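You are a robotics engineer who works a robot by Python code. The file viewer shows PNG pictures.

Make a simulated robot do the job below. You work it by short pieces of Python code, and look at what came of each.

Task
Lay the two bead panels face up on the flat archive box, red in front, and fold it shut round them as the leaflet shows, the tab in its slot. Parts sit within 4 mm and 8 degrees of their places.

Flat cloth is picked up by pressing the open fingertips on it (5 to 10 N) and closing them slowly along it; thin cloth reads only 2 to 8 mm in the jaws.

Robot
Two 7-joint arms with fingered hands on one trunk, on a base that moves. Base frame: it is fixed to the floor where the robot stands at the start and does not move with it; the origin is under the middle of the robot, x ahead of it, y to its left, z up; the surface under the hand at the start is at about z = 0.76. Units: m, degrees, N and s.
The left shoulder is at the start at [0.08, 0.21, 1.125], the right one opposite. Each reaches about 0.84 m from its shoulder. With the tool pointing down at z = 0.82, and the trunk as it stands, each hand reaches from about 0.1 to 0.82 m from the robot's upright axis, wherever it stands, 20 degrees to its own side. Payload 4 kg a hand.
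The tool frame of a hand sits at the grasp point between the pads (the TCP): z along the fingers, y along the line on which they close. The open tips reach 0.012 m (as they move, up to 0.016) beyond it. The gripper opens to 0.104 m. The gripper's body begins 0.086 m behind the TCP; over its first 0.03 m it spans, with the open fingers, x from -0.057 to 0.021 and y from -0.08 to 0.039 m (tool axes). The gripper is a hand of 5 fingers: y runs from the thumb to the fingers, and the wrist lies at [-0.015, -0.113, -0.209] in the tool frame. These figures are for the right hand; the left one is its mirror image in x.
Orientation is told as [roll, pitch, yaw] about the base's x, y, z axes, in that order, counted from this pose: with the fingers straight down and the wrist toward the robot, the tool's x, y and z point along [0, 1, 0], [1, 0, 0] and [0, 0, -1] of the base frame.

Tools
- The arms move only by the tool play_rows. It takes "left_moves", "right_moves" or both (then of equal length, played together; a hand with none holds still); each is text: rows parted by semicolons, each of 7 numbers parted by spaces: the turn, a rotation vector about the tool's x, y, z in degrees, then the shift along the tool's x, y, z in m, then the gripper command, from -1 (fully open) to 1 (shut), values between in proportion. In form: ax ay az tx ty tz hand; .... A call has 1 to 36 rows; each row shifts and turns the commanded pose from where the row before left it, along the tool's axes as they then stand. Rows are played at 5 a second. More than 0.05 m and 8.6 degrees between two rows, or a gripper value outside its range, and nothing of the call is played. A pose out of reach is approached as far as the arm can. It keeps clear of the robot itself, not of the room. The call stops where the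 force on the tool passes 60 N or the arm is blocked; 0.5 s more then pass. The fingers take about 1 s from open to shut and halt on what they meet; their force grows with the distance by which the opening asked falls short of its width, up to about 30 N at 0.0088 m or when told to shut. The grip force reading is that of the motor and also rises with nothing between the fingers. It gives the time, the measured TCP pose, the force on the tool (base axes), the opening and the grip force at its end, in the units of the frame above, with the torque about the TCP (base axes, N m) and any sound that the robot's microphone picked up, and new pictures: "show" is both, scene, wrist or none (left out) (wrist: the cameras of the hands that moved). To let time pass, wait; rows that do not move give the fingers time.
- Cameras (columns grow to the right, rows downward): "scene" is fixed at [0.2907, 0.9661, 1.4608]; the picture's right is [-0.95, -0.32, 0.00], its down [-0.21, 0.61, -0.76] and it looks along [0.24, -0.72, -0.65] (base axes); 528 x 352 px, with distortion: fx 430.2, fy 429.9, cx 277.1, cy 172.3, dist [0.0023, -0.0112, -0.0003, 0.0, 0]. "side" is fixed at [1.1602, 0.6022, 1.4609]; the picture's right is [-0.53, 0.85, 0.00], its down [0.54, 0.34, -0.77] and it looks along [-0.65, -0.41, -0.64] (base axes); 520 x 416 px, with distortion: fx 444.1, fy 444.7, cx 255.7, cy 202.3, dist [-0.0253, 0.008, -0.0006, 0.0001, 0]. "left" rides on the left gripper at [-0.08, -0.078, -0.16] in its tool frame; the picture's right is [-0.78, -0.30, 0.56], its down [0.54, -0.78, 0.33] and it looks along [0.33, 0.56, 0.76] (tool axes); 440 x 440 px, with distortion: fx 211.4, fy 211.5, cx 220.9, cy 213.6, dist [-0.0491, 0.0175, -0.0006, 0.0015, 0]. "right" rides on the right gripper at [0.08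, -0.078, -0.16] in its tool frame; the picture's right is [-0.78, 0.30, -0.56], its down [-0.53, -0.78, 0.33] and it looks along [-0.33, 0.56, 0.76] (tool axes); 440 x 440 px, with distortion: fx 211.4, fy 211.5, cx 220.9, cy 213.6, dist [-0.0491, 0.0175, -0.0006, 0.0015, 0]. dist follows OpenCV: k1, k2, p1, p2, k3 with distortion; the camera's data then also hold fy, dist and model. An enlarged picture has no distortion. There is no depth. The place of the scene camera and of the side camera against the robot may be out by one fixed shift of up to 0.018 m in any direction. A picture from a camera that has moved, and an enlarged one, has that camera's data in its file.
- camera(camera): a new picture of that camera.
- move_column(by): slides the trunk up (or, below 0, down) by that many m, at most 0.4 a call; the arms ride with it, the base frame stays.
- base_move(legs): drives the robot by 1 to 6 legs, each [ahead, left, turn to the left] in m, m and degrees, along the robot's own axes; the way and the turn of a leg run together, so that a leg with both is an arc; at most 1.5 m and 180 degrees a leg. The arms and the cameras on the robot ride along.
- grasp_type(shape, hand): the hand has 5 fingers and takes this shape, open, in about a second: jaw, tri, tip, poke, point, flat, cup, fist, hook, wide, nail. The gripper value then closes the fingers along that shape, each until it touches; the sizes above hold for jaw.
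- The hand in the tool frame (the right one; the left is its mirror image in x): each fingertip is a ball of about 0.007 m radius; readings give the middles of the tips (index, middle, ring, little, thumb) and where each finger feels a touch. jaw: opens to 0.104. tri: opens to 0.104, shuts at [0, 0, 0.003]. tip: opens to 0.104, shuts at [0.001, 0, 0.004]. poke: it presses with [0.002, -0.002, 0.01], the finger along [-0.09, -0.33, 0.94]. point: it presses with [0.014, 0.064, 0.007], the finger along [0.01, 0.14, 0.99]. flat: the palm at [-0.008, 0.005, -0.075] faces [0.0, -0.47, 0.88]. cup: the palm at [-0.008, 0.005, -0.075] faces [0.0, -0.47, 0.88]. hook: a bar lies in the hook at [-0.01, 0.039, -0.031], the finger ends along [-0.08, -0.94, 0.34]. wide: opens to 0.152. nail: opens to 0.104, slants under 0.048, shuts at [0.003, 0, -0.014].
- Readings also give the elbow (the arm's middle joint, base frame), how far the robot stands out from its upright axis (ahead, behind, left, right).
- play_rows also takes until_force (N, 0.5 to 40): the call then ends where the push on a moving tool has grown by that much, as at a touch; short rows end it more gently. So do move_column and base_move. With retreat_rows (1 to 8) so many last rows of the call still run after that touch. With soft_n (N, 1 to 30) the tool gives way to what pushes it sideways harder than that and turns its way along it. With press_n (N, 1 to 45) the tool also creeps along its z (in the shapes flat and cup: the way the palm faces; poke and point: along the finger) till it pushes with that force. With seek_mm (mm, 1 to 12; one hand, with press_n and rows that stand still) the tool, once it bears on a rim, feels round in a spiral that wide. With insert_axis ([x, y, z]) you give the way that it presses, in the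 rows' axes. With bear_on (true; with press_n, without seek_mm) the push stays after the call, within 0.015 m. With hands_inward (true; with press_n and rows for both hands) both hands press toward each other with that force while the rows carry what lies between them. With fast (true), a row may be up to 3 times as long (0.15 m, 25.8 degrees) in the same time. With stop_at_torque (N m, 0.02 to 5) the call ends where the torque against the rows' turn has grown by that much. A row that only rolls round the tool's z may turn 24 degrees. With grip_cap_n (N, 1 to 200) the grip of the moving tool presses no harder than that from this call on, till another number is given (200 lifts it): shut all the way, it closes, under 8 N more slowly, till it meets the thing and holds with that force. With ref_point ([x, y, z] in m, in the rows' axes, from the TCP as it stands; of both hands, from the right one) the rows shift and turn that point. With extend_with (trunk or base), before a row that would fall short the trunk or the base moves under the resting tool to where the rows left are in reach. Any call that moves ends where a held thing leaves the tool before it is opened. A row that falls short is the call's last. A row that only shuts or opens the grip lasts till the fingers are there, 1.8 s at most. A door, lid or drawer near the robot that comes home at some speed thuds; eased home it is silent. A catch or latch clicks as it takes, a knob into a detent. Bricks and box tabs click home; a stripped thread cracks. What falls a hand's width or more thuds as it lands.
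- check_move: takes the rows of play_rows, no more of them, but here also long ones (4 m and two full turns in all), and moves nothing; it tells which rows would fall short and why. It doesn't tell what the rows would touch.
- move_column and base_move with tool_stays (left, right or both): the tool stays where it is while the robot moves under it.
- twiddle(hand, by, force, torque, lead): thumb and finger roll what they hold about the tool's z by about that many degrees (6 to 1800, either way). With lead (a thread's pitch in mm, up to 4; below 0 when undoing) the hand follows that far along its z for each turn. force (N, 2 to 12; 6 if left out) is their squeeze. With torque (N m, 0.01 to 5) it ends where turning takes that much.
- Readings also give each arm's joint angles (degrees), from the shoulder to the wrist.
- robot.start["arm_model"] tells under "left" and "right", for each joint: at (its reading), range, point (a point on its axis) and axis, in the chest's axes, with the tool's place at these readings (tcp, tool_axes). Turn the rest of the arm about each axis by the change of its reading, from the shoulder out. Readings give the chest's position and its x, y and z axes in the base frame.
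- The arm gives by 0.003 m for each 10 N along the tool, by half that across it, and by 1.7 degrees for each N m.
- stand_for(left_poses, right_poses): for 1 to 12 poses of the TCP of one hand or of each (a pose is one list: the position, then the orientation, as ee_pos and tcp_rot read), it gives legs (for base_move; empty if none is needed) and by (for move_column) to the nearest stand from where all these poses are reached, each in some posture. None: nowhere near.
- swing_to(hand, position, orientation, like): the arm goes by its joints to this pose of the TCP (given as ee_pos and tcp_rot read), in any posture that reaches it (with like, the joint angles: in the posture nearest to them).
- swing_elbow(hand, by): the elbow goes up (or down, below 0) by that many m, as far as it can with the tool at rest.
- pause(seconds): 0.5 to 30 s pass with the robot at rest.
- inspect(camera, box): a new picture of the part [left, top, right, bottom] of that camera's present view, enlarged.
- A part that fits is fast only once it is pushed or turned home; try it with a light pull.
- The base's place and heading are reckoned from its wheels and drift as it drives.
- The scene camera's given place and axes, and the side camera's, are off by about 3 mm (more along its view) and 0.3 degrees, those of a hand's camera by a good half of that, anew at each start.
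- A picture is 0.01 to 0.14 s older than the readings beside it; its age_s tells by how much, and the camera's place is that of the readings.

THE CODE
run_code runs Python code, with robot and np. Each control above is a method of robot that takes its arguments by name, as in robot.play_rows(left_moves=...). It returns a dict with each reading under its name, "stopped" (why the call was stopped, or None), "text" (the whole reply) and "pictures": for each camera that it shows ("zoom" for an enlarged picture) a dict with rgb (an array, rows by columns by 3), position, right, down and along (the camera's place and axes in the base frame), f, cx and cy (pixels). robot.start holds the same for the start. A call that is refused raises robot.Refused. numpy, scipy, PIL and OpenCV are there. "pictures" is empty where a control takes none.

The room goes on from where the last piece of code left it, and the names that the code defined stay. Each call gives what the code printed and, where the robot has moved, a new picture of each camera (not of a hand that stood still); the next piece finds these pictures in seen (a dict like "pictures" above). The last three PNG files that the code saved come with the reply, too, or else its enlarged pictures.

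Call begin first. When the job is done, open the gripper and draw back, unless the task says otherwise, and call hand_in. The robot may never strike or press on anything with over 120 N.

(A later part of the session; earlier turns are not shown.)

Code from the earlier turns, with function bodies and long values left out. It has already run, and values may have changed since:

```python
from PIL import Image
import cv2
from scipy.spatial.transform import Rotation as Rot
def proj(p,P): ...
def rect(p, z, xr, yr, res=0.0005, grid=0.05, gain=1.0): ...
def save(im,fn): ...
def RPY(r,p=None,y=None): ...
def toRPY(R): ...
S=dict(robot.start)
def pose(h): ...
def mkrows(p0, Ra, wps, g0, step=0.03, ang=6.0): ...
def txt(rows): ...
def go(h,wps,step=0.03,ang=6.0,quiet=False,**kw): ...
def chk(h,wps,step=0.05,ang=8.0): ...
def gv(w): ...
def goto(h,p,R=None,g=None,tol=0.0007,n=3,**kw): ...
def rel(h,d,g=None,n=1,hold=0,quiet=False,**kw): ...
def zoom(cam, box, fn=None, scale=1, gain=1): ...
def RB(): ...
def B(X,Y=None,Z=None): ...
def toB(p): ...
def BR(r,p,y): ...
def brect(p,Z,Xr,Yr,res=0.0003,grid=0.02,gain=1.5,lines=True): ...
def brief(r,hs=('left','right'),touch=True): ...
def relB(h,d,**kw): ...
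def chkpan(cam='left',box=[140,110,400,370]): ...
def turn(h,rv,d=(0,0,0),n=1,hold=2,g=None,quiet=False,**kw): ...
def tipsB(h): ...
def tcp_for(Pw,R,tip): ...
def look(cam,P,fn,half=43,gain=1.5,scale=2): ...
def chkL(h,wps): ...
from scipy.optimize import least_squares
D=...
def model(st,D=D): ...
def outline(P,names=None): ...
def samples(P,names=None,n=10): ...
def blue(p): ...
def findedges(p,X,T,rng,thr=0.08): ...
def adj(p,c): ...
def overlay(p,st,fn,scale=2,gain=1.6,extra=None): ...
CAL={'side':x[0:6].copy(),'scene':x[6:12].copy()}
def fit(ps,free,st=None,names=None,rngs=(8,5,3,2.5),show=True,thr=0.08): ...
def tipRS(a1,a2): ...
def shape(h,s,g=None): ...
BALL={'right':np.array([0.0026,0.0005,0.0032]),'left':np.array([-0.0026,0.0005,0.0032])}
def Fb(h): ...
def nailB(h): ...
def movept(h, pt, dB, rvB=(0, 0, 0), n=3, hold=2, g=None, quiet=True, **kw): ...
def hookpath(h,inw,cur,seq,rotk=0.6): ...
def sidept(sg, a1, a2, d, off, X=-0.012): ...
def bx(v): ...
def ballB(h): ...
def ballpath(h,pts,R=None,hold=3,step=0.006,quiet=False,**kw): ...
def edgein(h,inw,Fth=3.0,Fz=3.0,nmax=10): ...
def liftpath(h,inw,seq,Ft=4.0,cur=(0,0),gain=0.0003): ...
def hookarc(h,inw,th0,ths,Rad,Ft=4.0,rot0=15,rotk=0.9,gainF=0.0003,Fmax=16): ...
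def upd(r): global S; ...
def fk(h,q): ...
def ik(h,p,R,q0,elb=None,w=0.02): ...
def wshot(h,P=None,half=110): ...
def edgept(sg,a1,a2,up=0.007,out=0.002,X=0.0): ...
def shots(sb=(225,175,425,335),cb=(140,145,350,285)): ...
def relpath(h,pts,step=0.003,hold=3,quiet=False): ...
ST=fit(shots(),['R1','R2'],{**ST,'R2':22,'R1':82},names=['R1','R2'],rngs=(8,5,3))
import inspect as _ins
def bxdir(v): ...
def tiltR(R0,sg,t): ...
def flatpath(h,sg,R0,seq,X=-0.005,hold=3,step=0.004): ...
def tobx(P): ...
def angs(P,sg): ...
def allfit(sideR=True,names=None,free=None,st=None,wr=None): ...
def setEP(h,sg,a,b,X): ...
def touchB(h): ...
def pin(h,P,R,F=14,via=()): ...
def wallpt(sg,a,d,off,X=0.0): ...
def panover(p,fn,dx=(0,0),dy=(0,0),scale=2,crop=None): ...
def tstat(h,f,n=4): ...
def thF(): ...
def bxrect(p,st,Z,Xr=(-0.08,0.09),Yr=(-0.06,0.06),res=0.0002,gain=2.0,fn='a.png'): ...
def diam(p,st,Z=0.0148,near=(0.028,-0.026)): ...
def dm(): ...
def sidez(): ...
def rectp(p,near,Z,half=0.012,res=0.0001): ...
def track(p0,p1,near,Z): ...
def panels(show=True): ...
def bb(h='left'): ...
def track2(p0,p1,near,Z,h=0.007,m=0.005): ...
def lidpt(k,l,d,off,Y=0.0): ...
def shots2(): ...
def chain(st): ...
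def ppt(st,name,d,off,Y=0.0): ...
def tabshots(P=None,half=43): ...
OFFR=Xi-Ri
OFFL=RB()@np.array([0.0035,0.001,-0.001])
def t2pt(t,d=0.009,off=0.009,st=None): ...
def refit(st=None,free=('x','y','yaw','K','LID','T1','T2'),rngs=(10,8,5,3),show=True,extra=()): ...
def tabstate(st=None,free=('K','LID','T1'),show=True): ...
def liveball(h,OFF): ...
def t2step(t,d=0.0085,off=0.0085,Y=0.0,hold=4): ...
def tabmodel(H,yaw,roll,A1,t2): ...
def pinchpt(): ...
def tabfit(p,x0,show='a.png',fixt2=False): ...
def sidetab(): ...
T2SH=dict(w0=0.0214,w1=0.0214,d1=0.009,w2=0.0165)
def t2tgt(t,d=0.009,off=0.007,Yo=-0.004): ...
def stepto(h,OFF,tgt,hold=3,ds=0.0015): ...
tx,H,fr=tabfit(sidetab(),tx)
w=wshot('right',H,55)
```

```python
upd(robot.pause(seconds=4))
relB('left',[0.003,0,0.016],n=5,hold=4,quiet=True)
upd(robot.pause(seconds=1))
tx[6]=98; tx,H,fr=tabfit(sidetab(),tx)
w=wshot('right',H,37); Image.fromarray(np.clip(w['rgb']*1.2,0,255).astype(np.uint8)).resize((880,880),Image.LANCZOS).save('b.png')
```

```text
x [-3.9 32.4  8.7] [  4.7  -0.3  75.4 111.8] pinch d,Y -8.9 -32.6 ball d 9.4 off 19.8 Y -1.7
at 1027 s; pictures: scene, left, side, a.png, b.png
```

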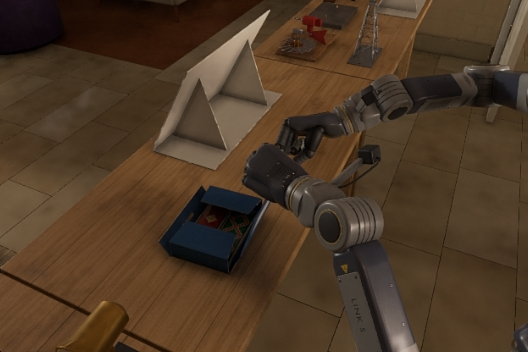

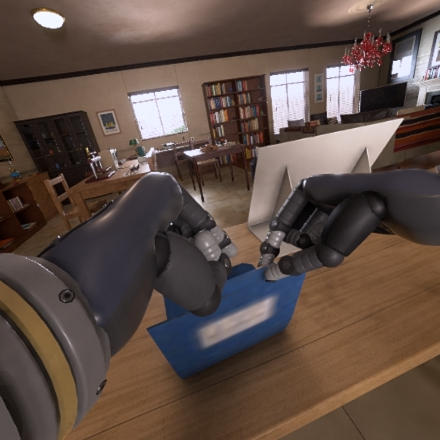

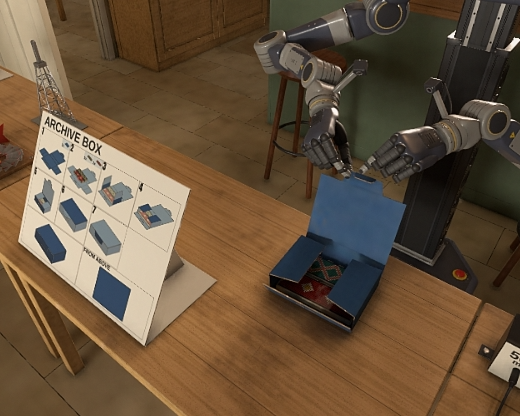

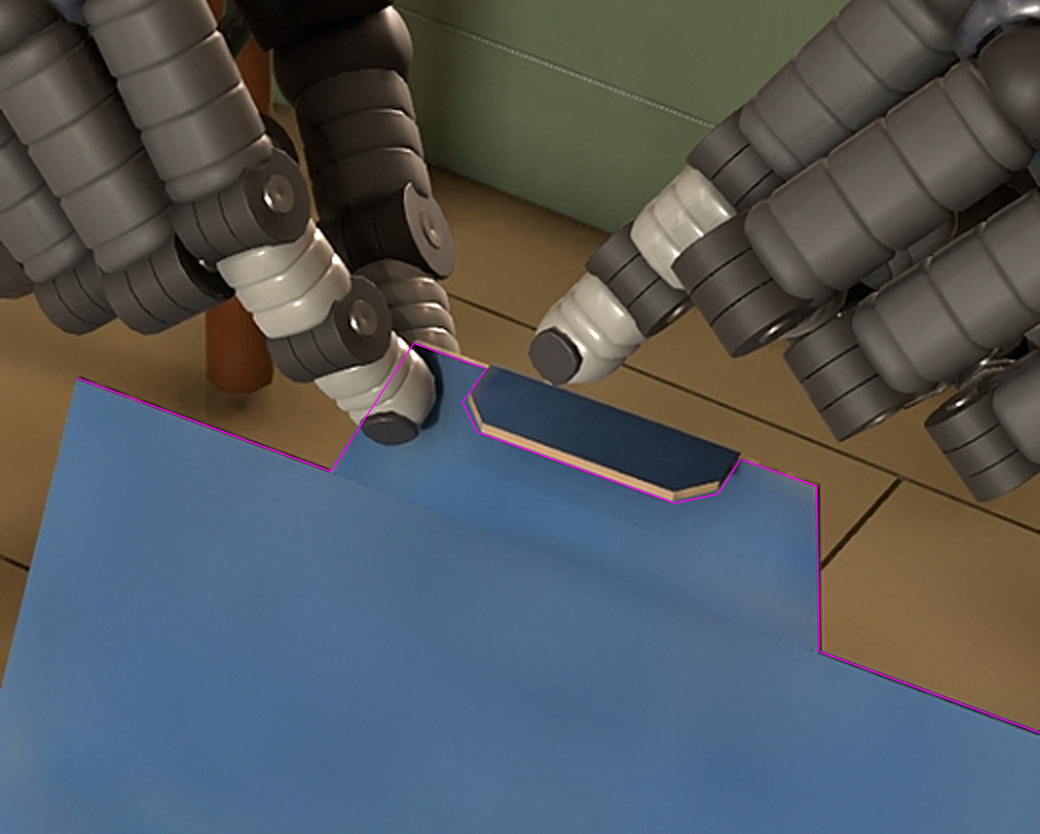

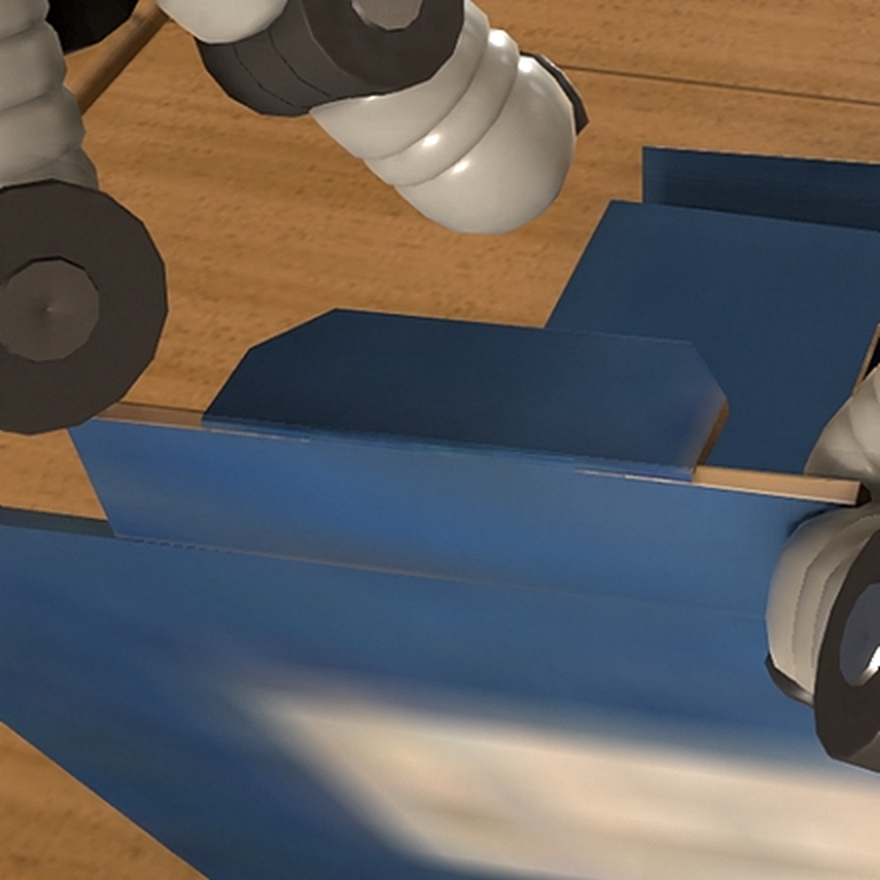

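```python
src=_ins.getsource(tabfit).replace("t2=[H-Y*T2SH['w0'],H+u2*T2SH['d1']-Y*T2SH['w1'],H+u2*D['tb']-Y*T2SH['w2'],H+u2*D['tb']+Y*T2SH['w2'],H+u2*T2SH['d1']+Y*T2SH['w1'],H+Y*T2SH['w0']]",
 "Hi=H-0.001*n1+0.001*n2; t2=[Hi+u2*0.003-Y*T2SH['w0'],Hi+u2*T2SH['d1']-Y*T2SH['w1'],Hi+u2*D['tb']-Y*T2SH['w2'],Hi+u2*D['tb']+Y*T2SH['w2'],Hi+u2*T2SH['d1']+Y*T2SH['w1'],Hi+u2*0.003+Y*T2SH['w0']]")
exec(src)
tx,H,fr=tabfit(sidetab(),tx,show=None)
Y_,u1,n1,u2,n2=fr
Rl=BR(-55,-10,tx[3])
def under(t,gap=0.0,Yo=0.019):
    Y,u1,n1,u2,n2=tabmodel(H,tx[3],tx[4],tx[5],t); return H-0.001*n1+u2*0.0135+n2*(0.0085+gap)+Y*Yo
P1=under(107,0.005)
ballpath('left',[H+n1*0.03+u1*0.025+Y_*0.03-OFFL,P1+n1*0.012+Y_*0.02+u1*0.012-OFFL,P1+n1*0.012-OFFL],Rl,step=0.008)
stepto('left',OFFL,P1,ds=0.003)
tx,H,fr=tabfit(sidetab(),tx)
w=wshot('right',H,55); Image.fromarray(np.clip(w['rgb']*1.2,0,255).astype(np.uint8)).resize((880,880),Image.LANCZOS).save('b.png')
```

```text
x [-3.9 32.4  8.7] [  4.7  -0.3  75.4 109.9] pinch d,Y -8.9 -32.5 ball d 10.1 off 19.4 Y -1.7
t=1030.9 stop=
 left B=[-96.5, -18.9, 188.0] rot=[-55.0, -10.5, 5.2] F=[-0.27, 0.34, 0.06] w=0.0001 g=0.1 elb=[0.17, 0.78, 0.87]
   touch(B) [None, None, None, None, [-119.8, -7.8, 199.0]]
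  stops so far: 1
   ball [-96.4 -22.1 187.9]
[-1.2  2.1  1.2] [ 0.49 -0.18  0.83]
x [-3.6 32.2  8.6] [  4.8  -0.3  77.7 106.9] pinch d,Y -8.8 -32.4 ball d 11.7 off -12.0 Y 21.2
at 1033 s; pictures: scene, left, side, a.png, b.png
```

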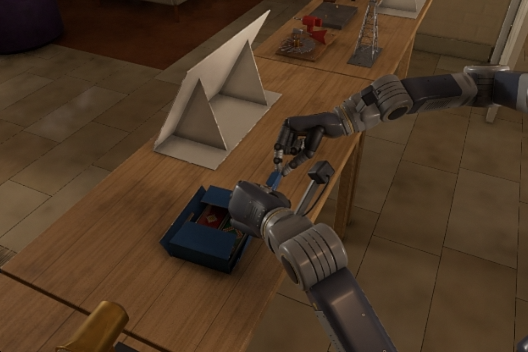

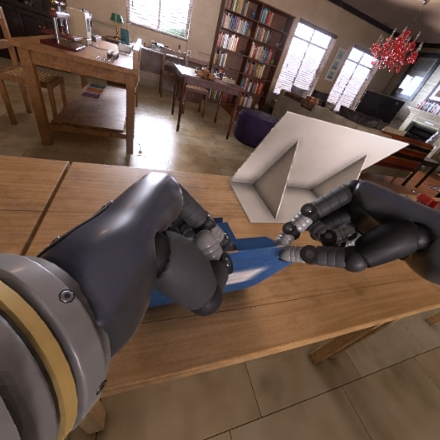

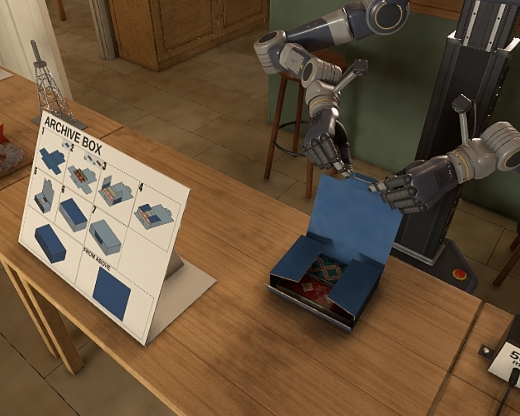

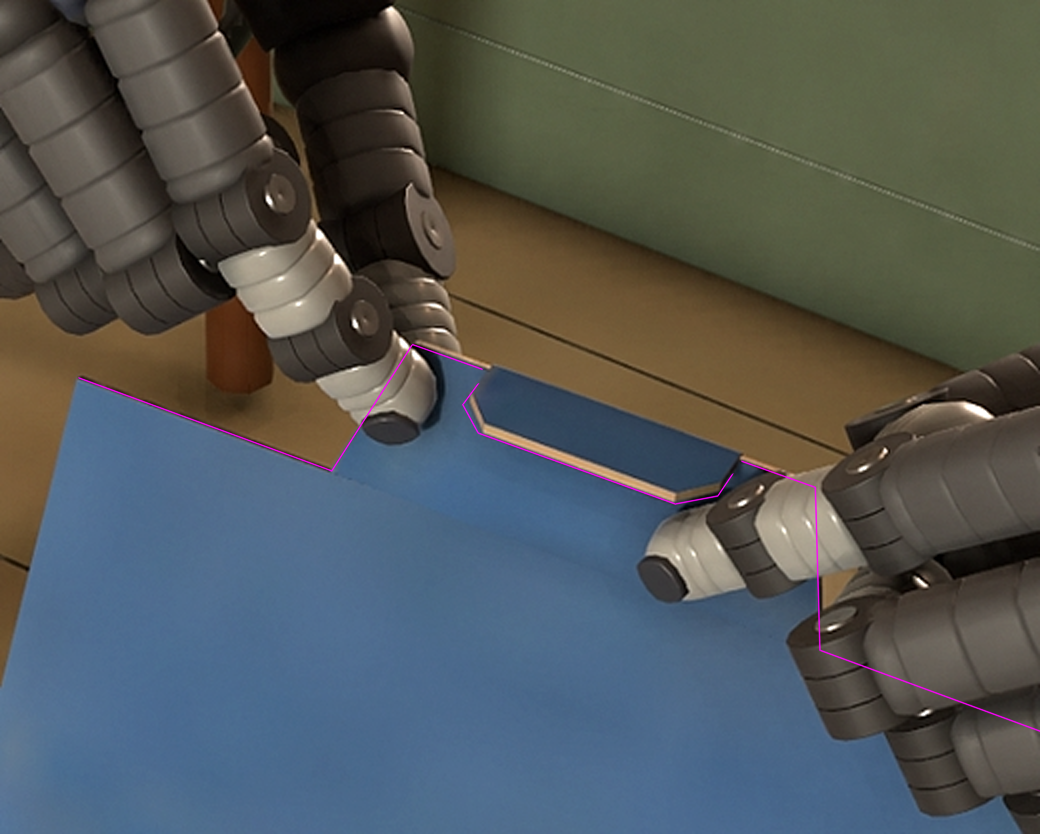

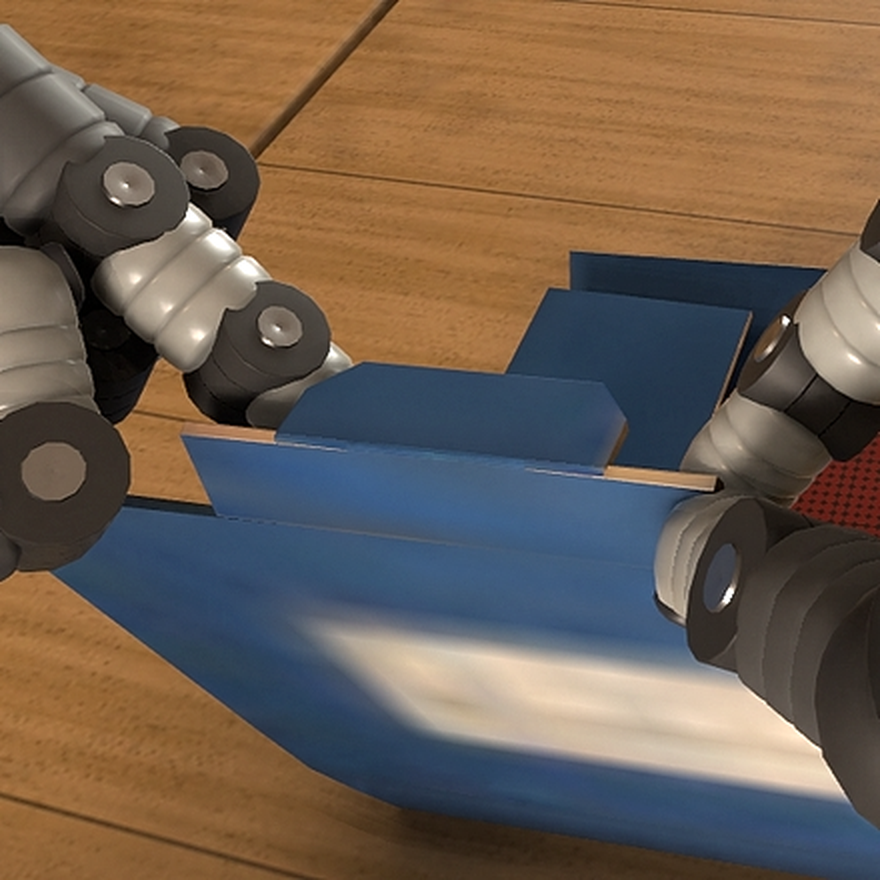

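```python
for i in range(9):
    rel('left',u1*0.0016,n=2,hold=3,quiet=True)
    x0=tx.copy(); x0[6]=tx[5]+tx[6]-75.4-3; x0[5]=75.4
    tx,H,fr=tabfit(sidetab(),x0); t=tx[5]+tx[6]-75.4; print('   T2',round(t,1),Fb('left').round(2))
    if t<88.5: break
```

```text
x [-3.7 32.2  8.7] [  4.8  -0.3  77.2 107.7] pinch d,Y -8.9 -32.3 ball d 13.1 off -11.2 Y 20.6
   T2 109.5 [0.22 0.1  0.15]
x [-3.7 32.   9. ] [  4.8   0.   77.4 109.1] pinch d,Y -9.0 -32.2 ball d 12.3 off -9.8 Y 21.2
   T2 111.1 [ 0.29 -0.39 -0.05]
x [-4.  32.3  8.4] [  4.9  -0.6  75.7 106. ] pinch d,Y -8.8 -32.4 ball d 11.2 off -10.3 Y 20.5
   T2 106.3 [ 0.27  0.16 -0.1 ]
x [-3.4 32.1  9.3] [ 4.5  0.4 78.1 93.9] pinch d,Y -9.0 -32.4 ball d 8.5 off -9.9 Y 20.7
   T2 96.7 [ 0.09  0.61 -0.8 ]
x [-3.9 32.1  9.7] [ 4.1  0.7 73.8 91. ] pinch d,Y -9.4 -32.5 ball d 6.4 off -11.3 Y 21.7
   T2 89.3 [ 1.03  0.34 -0.65]
x [-3.7 32.2  8.9] [ 4.3  0.  75.7 84.6] pinch d,Y -8.9 -32.3 ball d 7.5 off -7.0 Y 22.6
   T2 84.9 [ 0.27  0.34 -0.61]
at 1040 s; pictures: scene, left, side, a.png
```

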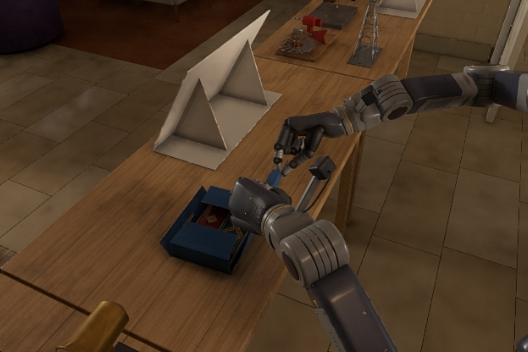

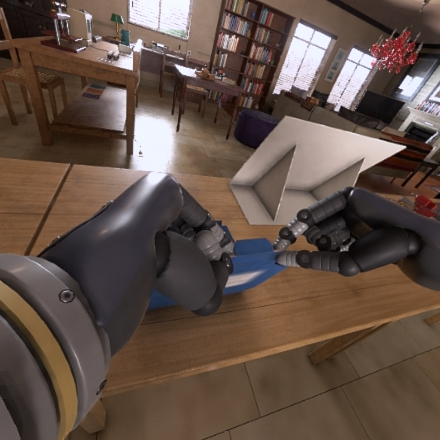

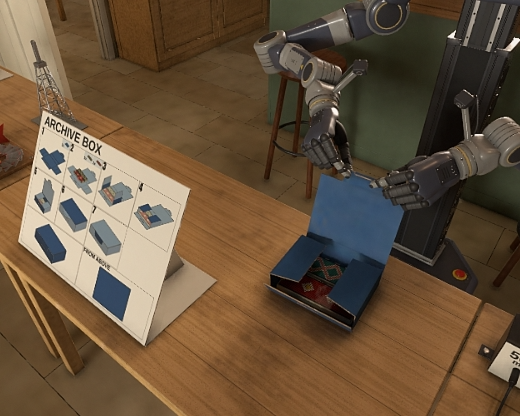

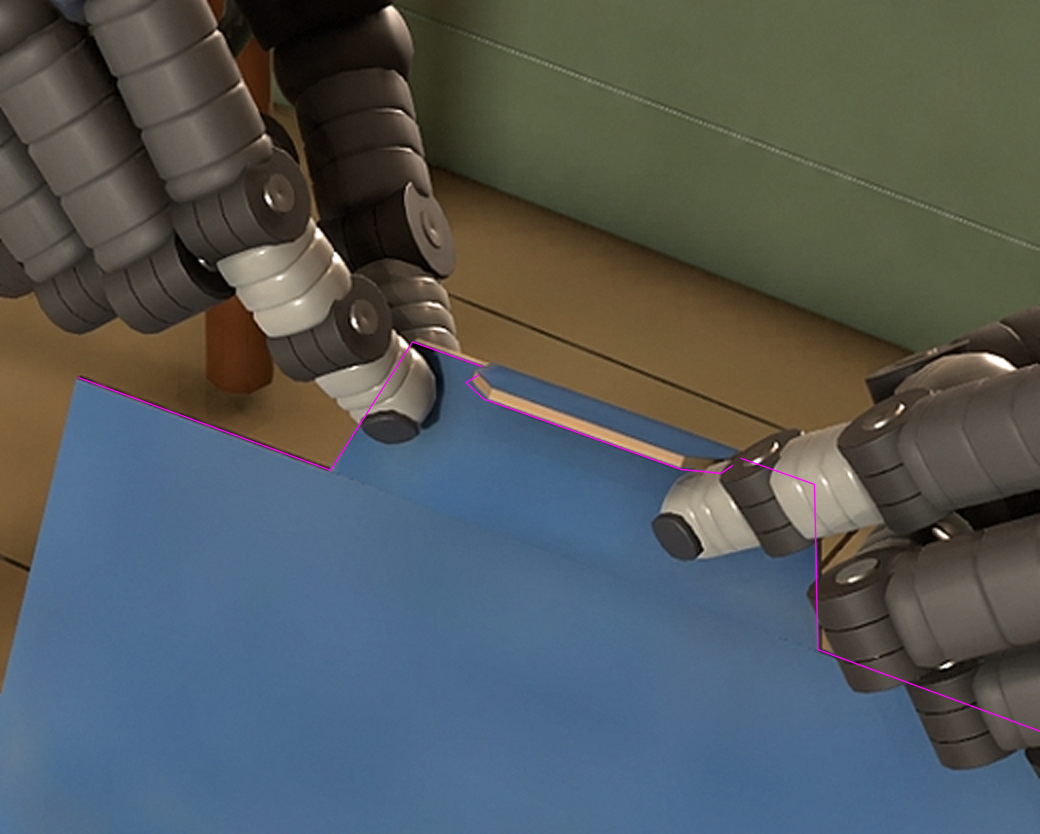

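```python
upd(robot.pause(seconds=2))
p,R=pose('left')
go('left',[(p+n1*0.012+Y_*0.006-u1*0.002,R,None),(p+n1*0.018+Y_*0.03+u1*0.015,R,None),(p+Y_*0.12+u1*0.02,R,None)],step=0.01)
x0=tx.copy(); x0[6]=94; tx,H,fr=tabfit(sidetab(),x0)
w=wshot('right',H,37); Image.fromarray(np.clip(w['rgb']*1.2,0,255).astype(np.uint8)).resize((880,880),Image.LANCZOS).save('b.png')
s=adj(look('scene',H,'c.png',44,1.6),CAL['scene'])
```

```text
t=1045.3 stop=
 left B=[-125.9, 104.8, 216.0] rot=[-55.0, -10.5, 5.0] F=[0.91, -1.01, -0.5] w=0.0001 g=0.1 elb=[0.13, 0.82, 0.87]
  stops so far: 1
x [-4.6 32.3  8.9] [ 5.9 -0.3 76.1 86.6] pinch d,Y -9.1 -32.6 ball d 12.4 off 14.6 Y 141.8
at 1045 s; pictures: scene, left, side, a.png, b.png, c.png
```

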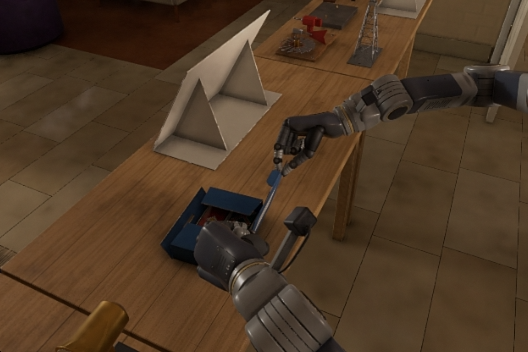

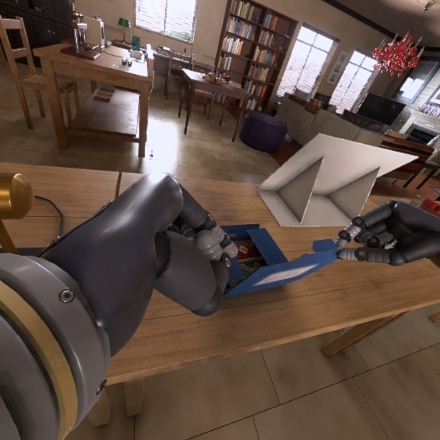

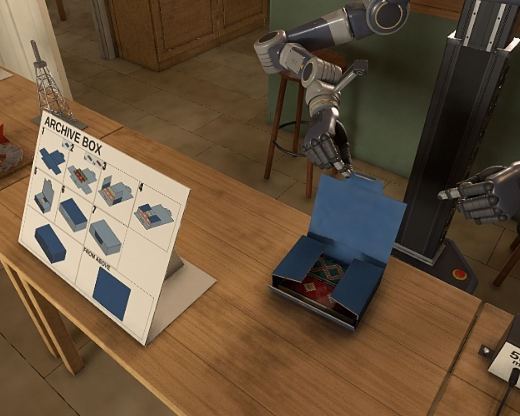

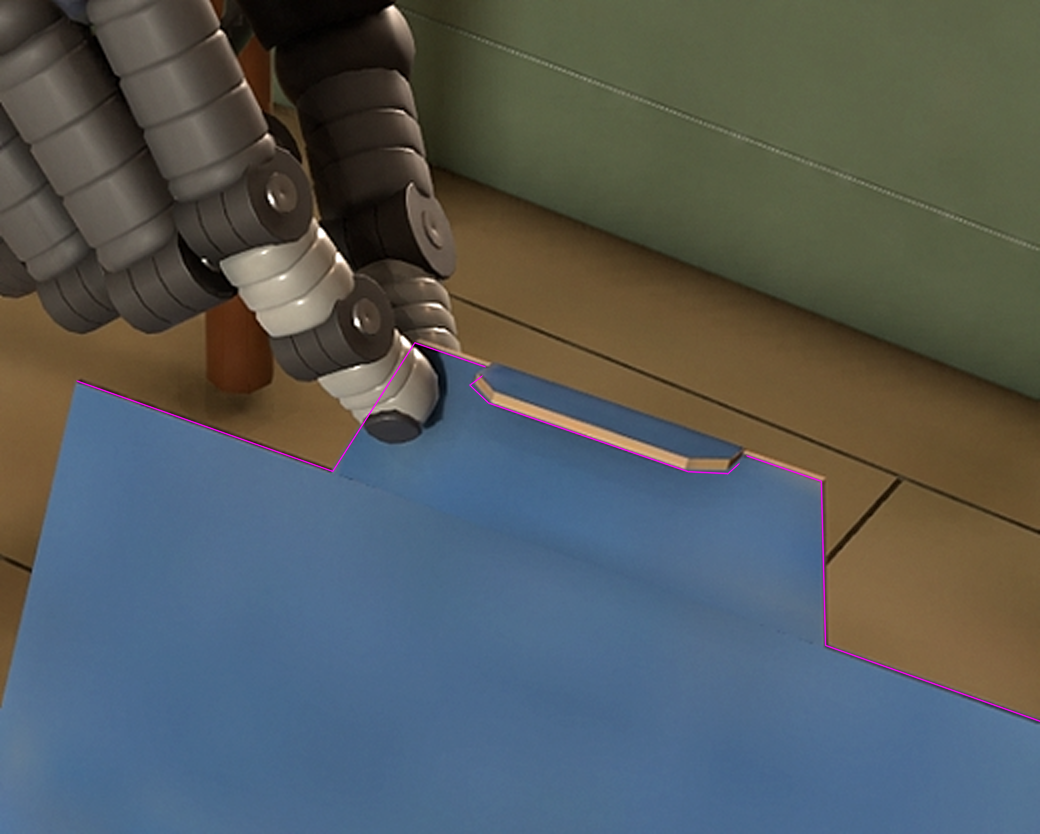

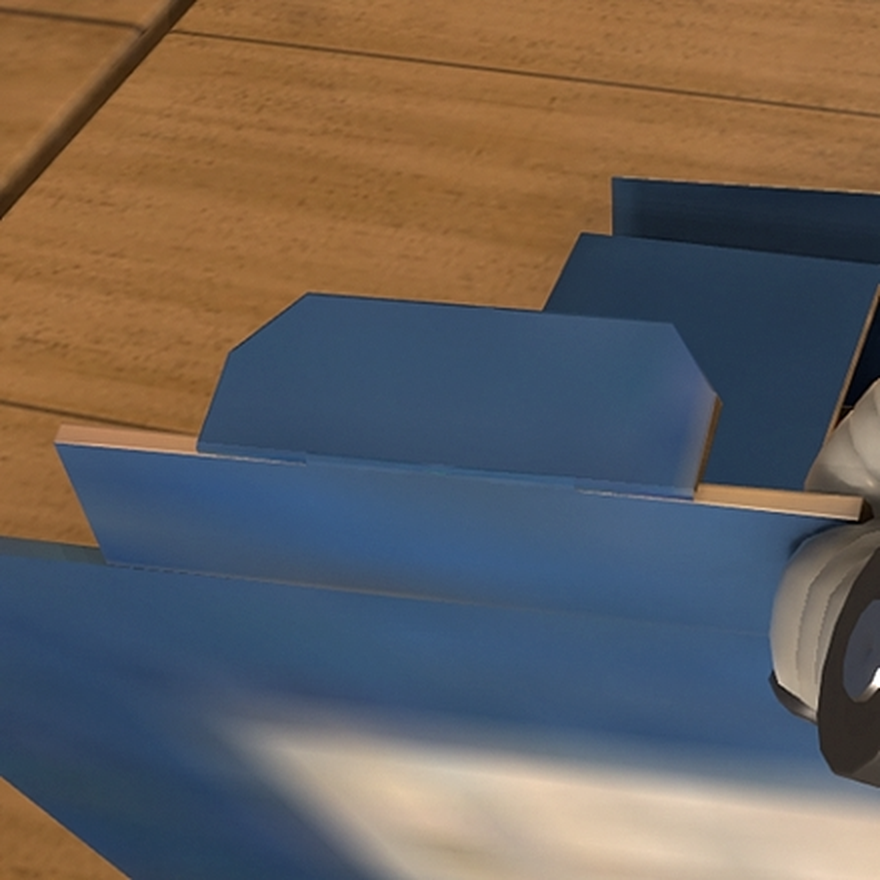

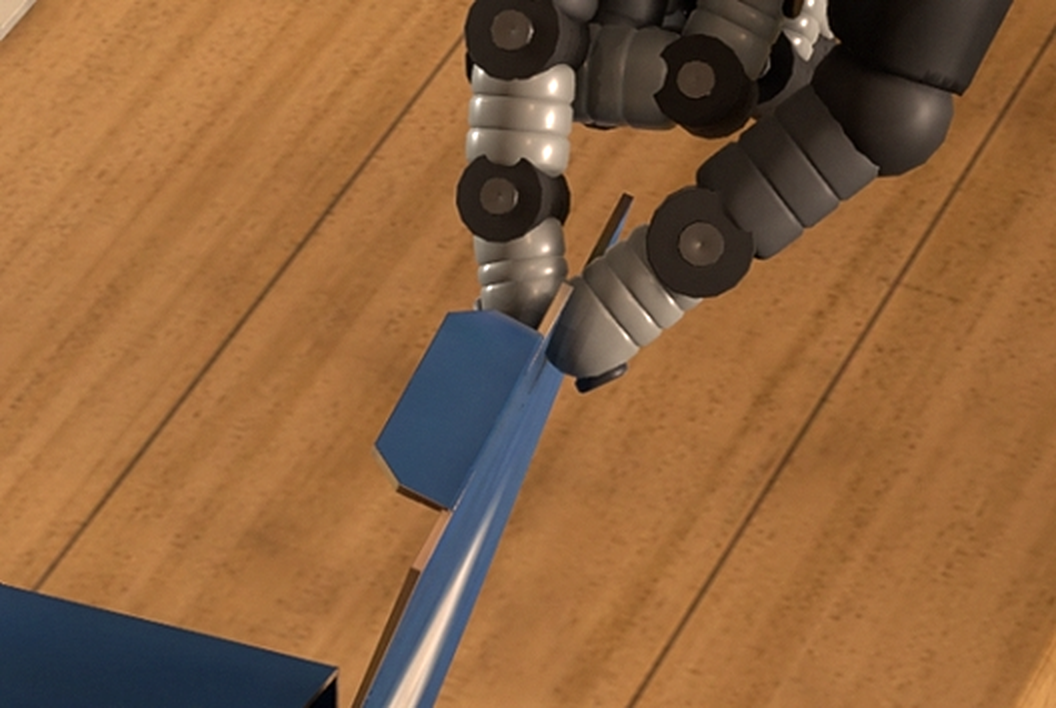

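```python
Y_,u1,n1,u2,n2=fr
Rl=BR(-35,-33,tx[3])
ballpath('left',[t2tgt(87,off=0.04,Yo=0.05)-OFFL,t2tgt(87,off=0.02)-OFFL],Rl,step=0.015,quiet=True)
stepto('left',OFFL,t2tgt(87,d=0.0095,off=0.0095),ds=0.003)
for i in range(9):
    rel('left',n2*0.0010,n=2,hold=3,quiet=True)
    x0=tx.copy(); x0[6]+=2
    tx,H,fr=tabfit(sidetab(),x0); t=tx[5]+tx[6]-75.6; print('   T2',round(t,1),Fb('left').round(2))
    if t>97.5: break
upd(robot.pause(seconds=1))
tx,H,fr=tabfit(sidetab(),tx)
relB('left',[0.003,0,0.016],n=5,hold=4,quiet=True)
x0=tx.copy(); x0[6]=95; tx,H,fr=tabfit(sidetab(),x0)
```

```text
[-0.1 -1.2  1.3] [ 0.18 -0.08 -0.19]
x [-4.8 32.4  9. ] [ 6.  -0.3 75.  88.4] pinch d,Y -9.2 -32.7 ball d 8.3 off 9.4 Y -5.1
   T2 87.8 [-0.35  0.04  0.07]
x [-4.7 32.4  9. ] [ 5.9 -0.2 75.4 87.9] pinch d,Y -9.2 -32.7 ball d 6.9 off 8.5 Y -3.9
   T2 87.7 [-0.19 -0.03  0.07]
x [-4.7 32.3  9. ] [ 5.9 -0.2 75.4 89.3] pinch d,Y -9.2 -32.6 ball d 7.9 off 8.5 Y -5.7
   T2 89.1 [0.6  0.16 0.37]
x [-4.6 31.8  8.7] [ 5.9 -0.2 74.8 82.8] pinch d,Y -8.9 -32.1 ball d 7.2 off 6.8 Y -5.0
   T2 82.0 [ 0.05  0.24 -0.2 ]
x [-4.5 31.8  8.6] [ 5.9 -0.2 75.4 86.3] pinch d,Y -8.8 -32.1 ball d 6.8 off 6.7 Y -4.5
   T2 86.1 [ 0.01 -0.22  0.18]
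x [-4.6 31.8  8.5] [ 6.  -0.3 75.2 89.4] pinch d,Y -8.7 -32.1 ball d 6.4 off 3.8 Y -3.5
   T2 89.0 [-0.06 -0.17  0.53]
x [-4.5 31.8  8.7] [ 5.800e+00 -1.000e-01  7.510e+01  1.056e+02] pinch d,Y -8.8 -32.1 ball d 6.0 off 4.8 Y -4.1
   T2 105.1 [ 0.39 -0.21  0.83]
x [-4.5 31.8  8.7] [  5.7  -0.   75.2 106.3] pinch d,Y -8.8 -32.1 ball d 5.6 off 5.7 Y -3.4
x [-4.5 31.9  8.6] [ 6.  -0.3 75.6 98. ] pinch d,Y -8.8 -32.1 ball d 9.0 off 19.5 Y -3.9
at 1061 s; pictures: scene, left, side, a.png
```

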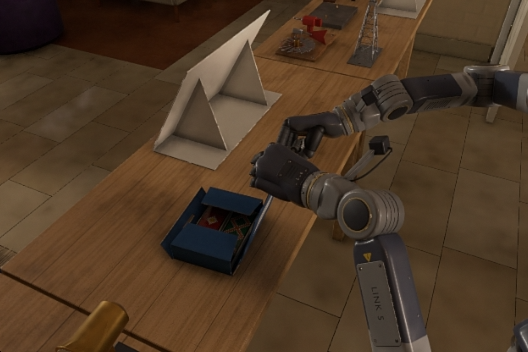

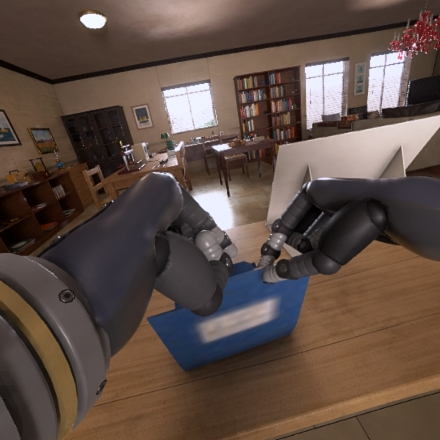

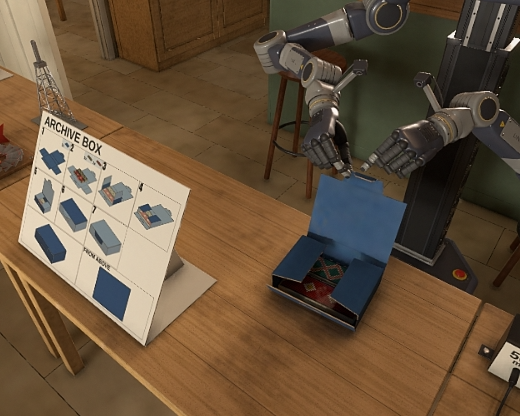

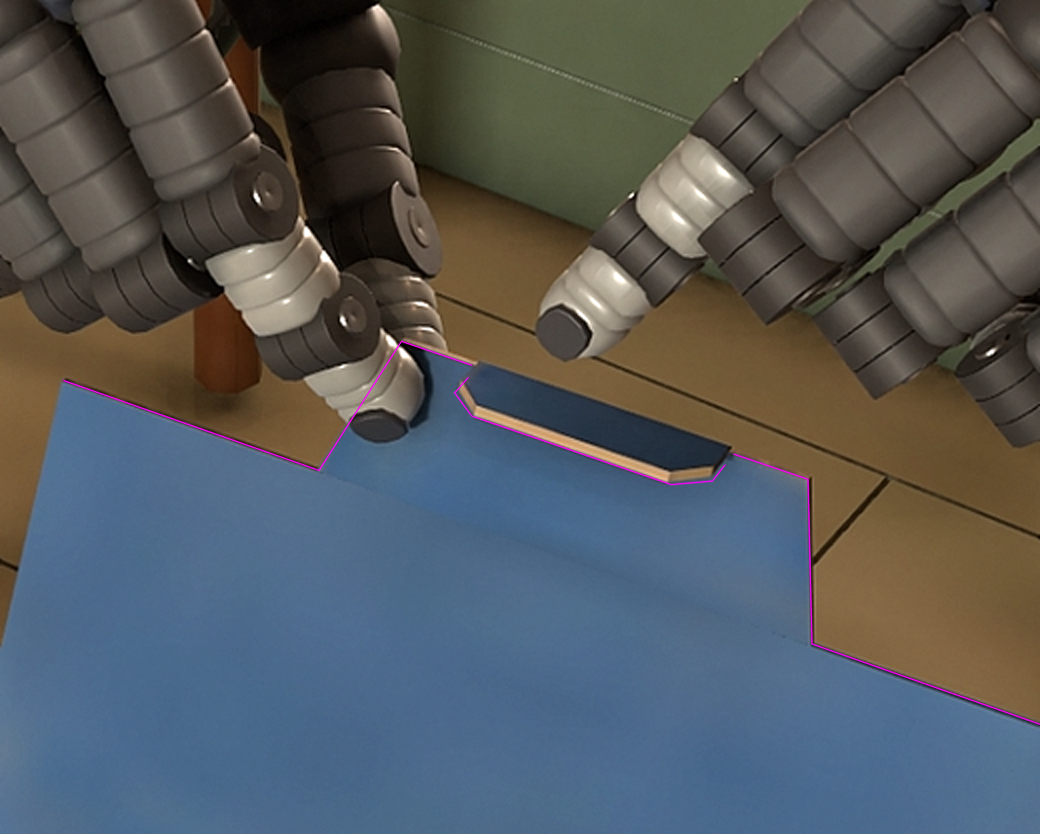

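```python
p,R=pose('left')
go('left',[(p+Y_*0.06+[0,0,0.02],R,None),(B(-0.15,0.17,0.20),BR(-15,-30,0),None)],step=0.025,quiet=True)
ST.update(K=60,LID=15,T1=0,T2=97,yaw=tx[3])
ps=refit(show=False,free=('x','y','yaw','K','LID'))
Y_,u1,n1,u2,n2=fr
p,R=pose('right'); HB=R.T@(H-u1*D['tf']-n1*0.001-Y_*0.032-OFFR-p); print(HB)
YB=RB().T@Y_
movept('right',HB,[0,0,0],YB*45,n=15,hold=4,quiet=False)
ps=refit({**ST,'T1':40})
```

```text
{'x': 9.1, 'y': -28.7, 'z': 0.0, 'yaw': 5.1, 'R1': 89.7, 'R2': 78.3, 'L1': 88.1, 'L2': 85.8, 'F': 63.0, 'K': 60, 'LID': 15, 'T1': 0, 'T2': 97} med 1.07
{'x': 10.6, 'y': -28.5, 'z': 0.0, 'yaw': 5.2, 'R1': 89.7, 'R2': 78.3, 'L1': 88.1, 'L2': 85.8, 'F': 63.0, 'K': 64.1, 'LID': 11.0, 'T1': 0, 'T2': 97} med 1.04
[-0.0110085  -0.00167668  0.01410302]
t=1067.2 stop=
 right B=[-100.2, -76.1, 191.2] rot=[40.7, 31.0, -2.9] F=[0.17, -0.36, 0.35] w=0.0037 g=26.4 elb=[0.21, 0.04, 1.09]
   touch(B) [[-99.7, -73.8, 189.8], None, None, None, [-101.6, -73.6, 191.2]]
  stops so far: 1
{'x': 8.4, 'y': -28.7, 'z': 0.0, 'yaw': 4.9, 'R1': 89.7, 'R2': 78.3, 'L1': 88.1, 'L2': 85.8, 'F': 63.0, 'K': 64.1, 'LID': 11.0, 'T1': 40, 'T2': 97} med 1.08
{'x': 9.3, 'y': -28.7, 'z': 0.0, 'yaw': 5.2, 'R1': 89.7, 'R2': 78.3, 'L1': 88.1, 'L2': 85.8, 'F': 63.0, 'K': 60.2, 'LID': 16.9, 'T1': 34.3, 'T2': 95.2} med 0.87
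at 1067 s; pictures: scene, right, left, side, a.png, b.png
```

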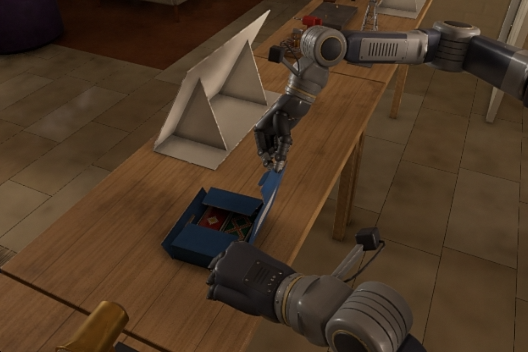

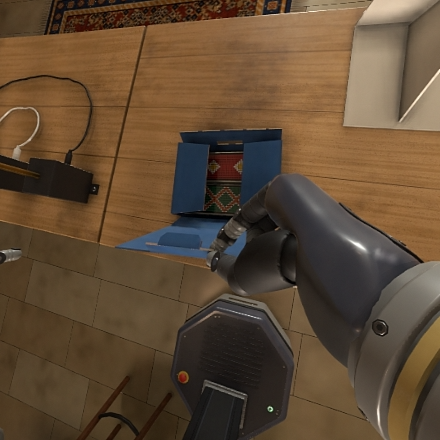

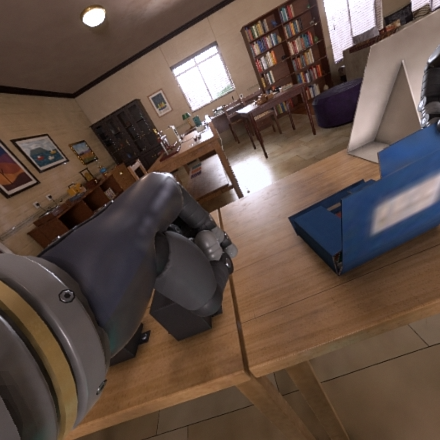

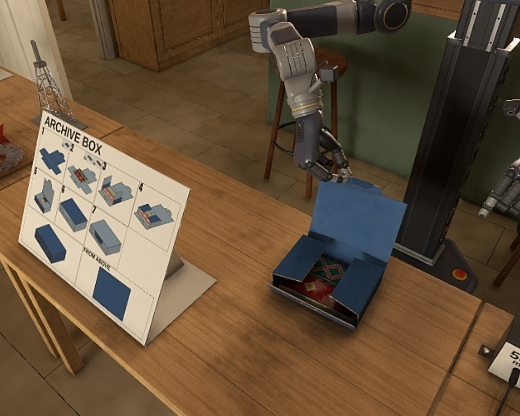

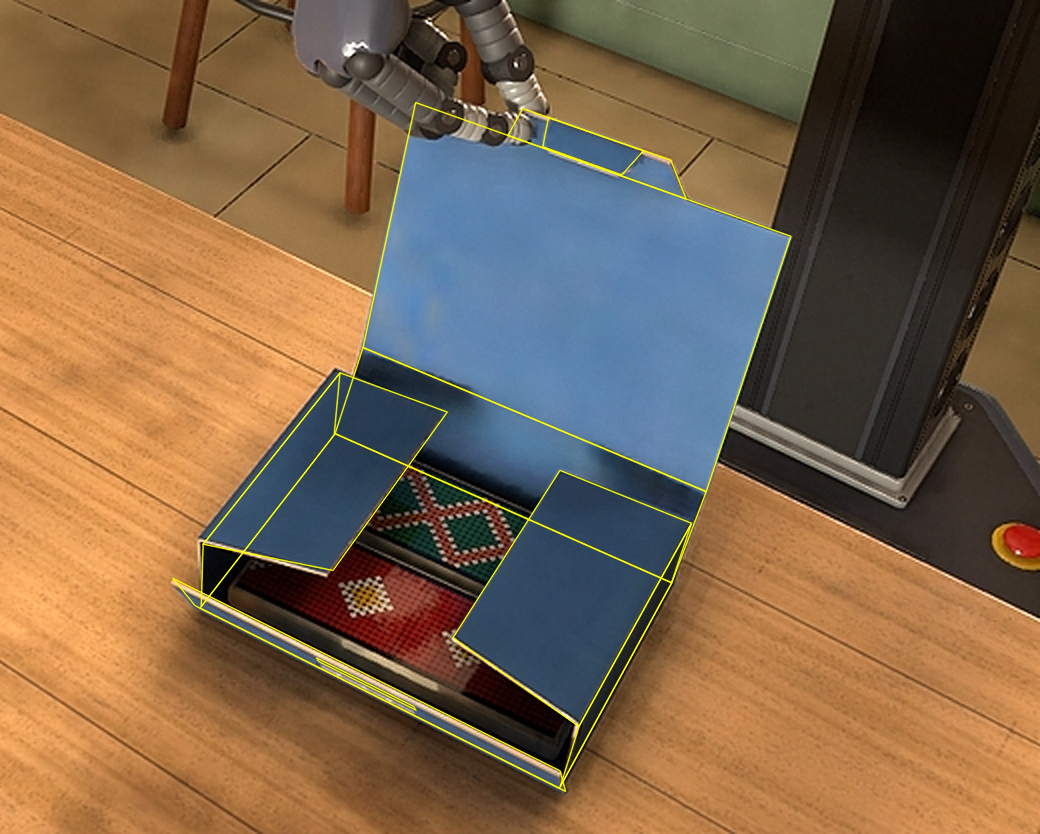

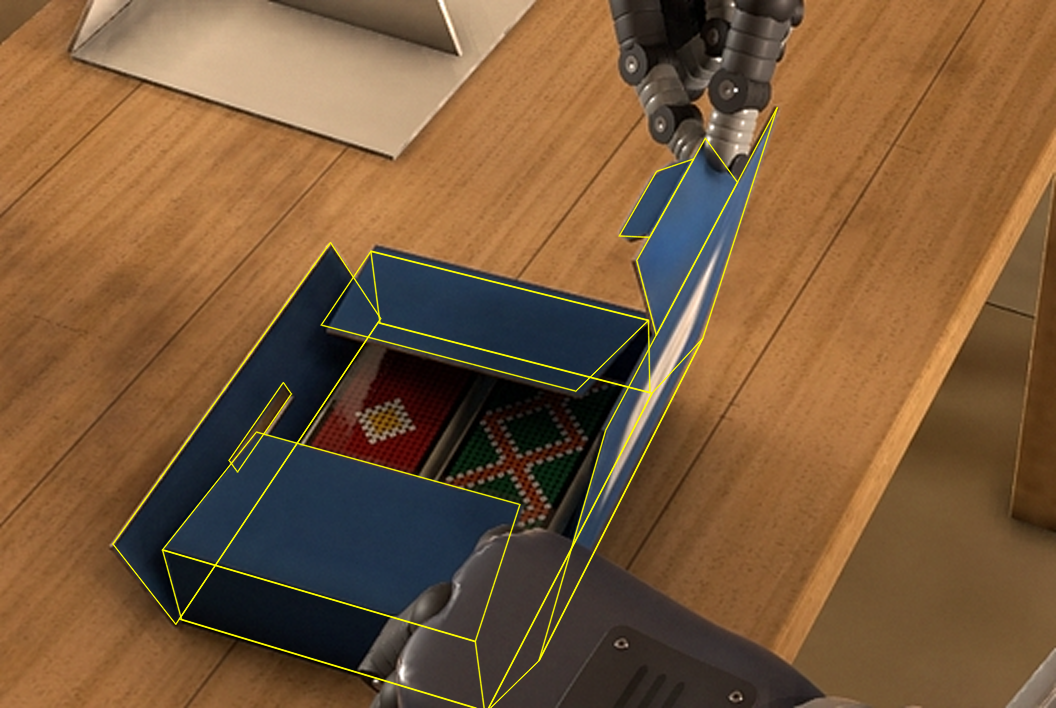

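```python
p,R=pose('right'); P0=p+R@HB; wp=[]
for t in (10,20,30,40):
    Ri=Rot.from_rotvec(Y_*np.radians(t)).as_matrix()@R; wp.append((P0-Ri@HB,Ri,None))
r=chk('right',wp)
if 'every row' in r['text']:
    movept('right',HB,[-0.002,0,0.001],YB*40,n=14,hold=4,quiet=False)
    ps=refit({**ST,'T1':73})
```

```text
every row is in reach
right fingertips at the last pose, as now bent (base frame): [[0.494, 0.376, 0.936], [0.523, 0.327, 0.959], [0.515, 0.311, 0.961], [0.51, 0.298, 0.962], [0.49, 0.375, 0.945]]
t=1070.9 stop=
 right B=[-96.5, -74.5, 181.4] rot=[24.0, 69.6, -16.8] F=[-0.19, -0.47, 0.77] w=0.0032 g=26.3 elb=[0.28, 0.16, 1.1]
   touch(B) [[-97.4, -72.3, 180.0], None, None, None, [-97.9, -71.8, 182.6]]
  stops so far: 1
{'x': 7.9, 'y': -28.2, 'z': 0.0, 'yaw': 5.4, 'R1': 89.7, 'R2': 78.3, 'L1': 88.1, 'L2': 85.8, 'F': 63.0, 'K': 60.2, 'LID': 16.9, 'T1': 73, 'T2': 95.2} med 0.99
{'x': 8.4, 'y': -28.3, 'z': 0.0, 'yaw': 4.9, 'R1': 89.7, 'R2': 78.3, 'L1': 88.1, 'L2': 85.8, 'F': 63.0, 'K': 60.7, 'LID': 14.9, 'T1': 75.1, 'T2': 94.5} med 0.81
at 1071 s; pictures: scene, right, side, a.png, b.png
```

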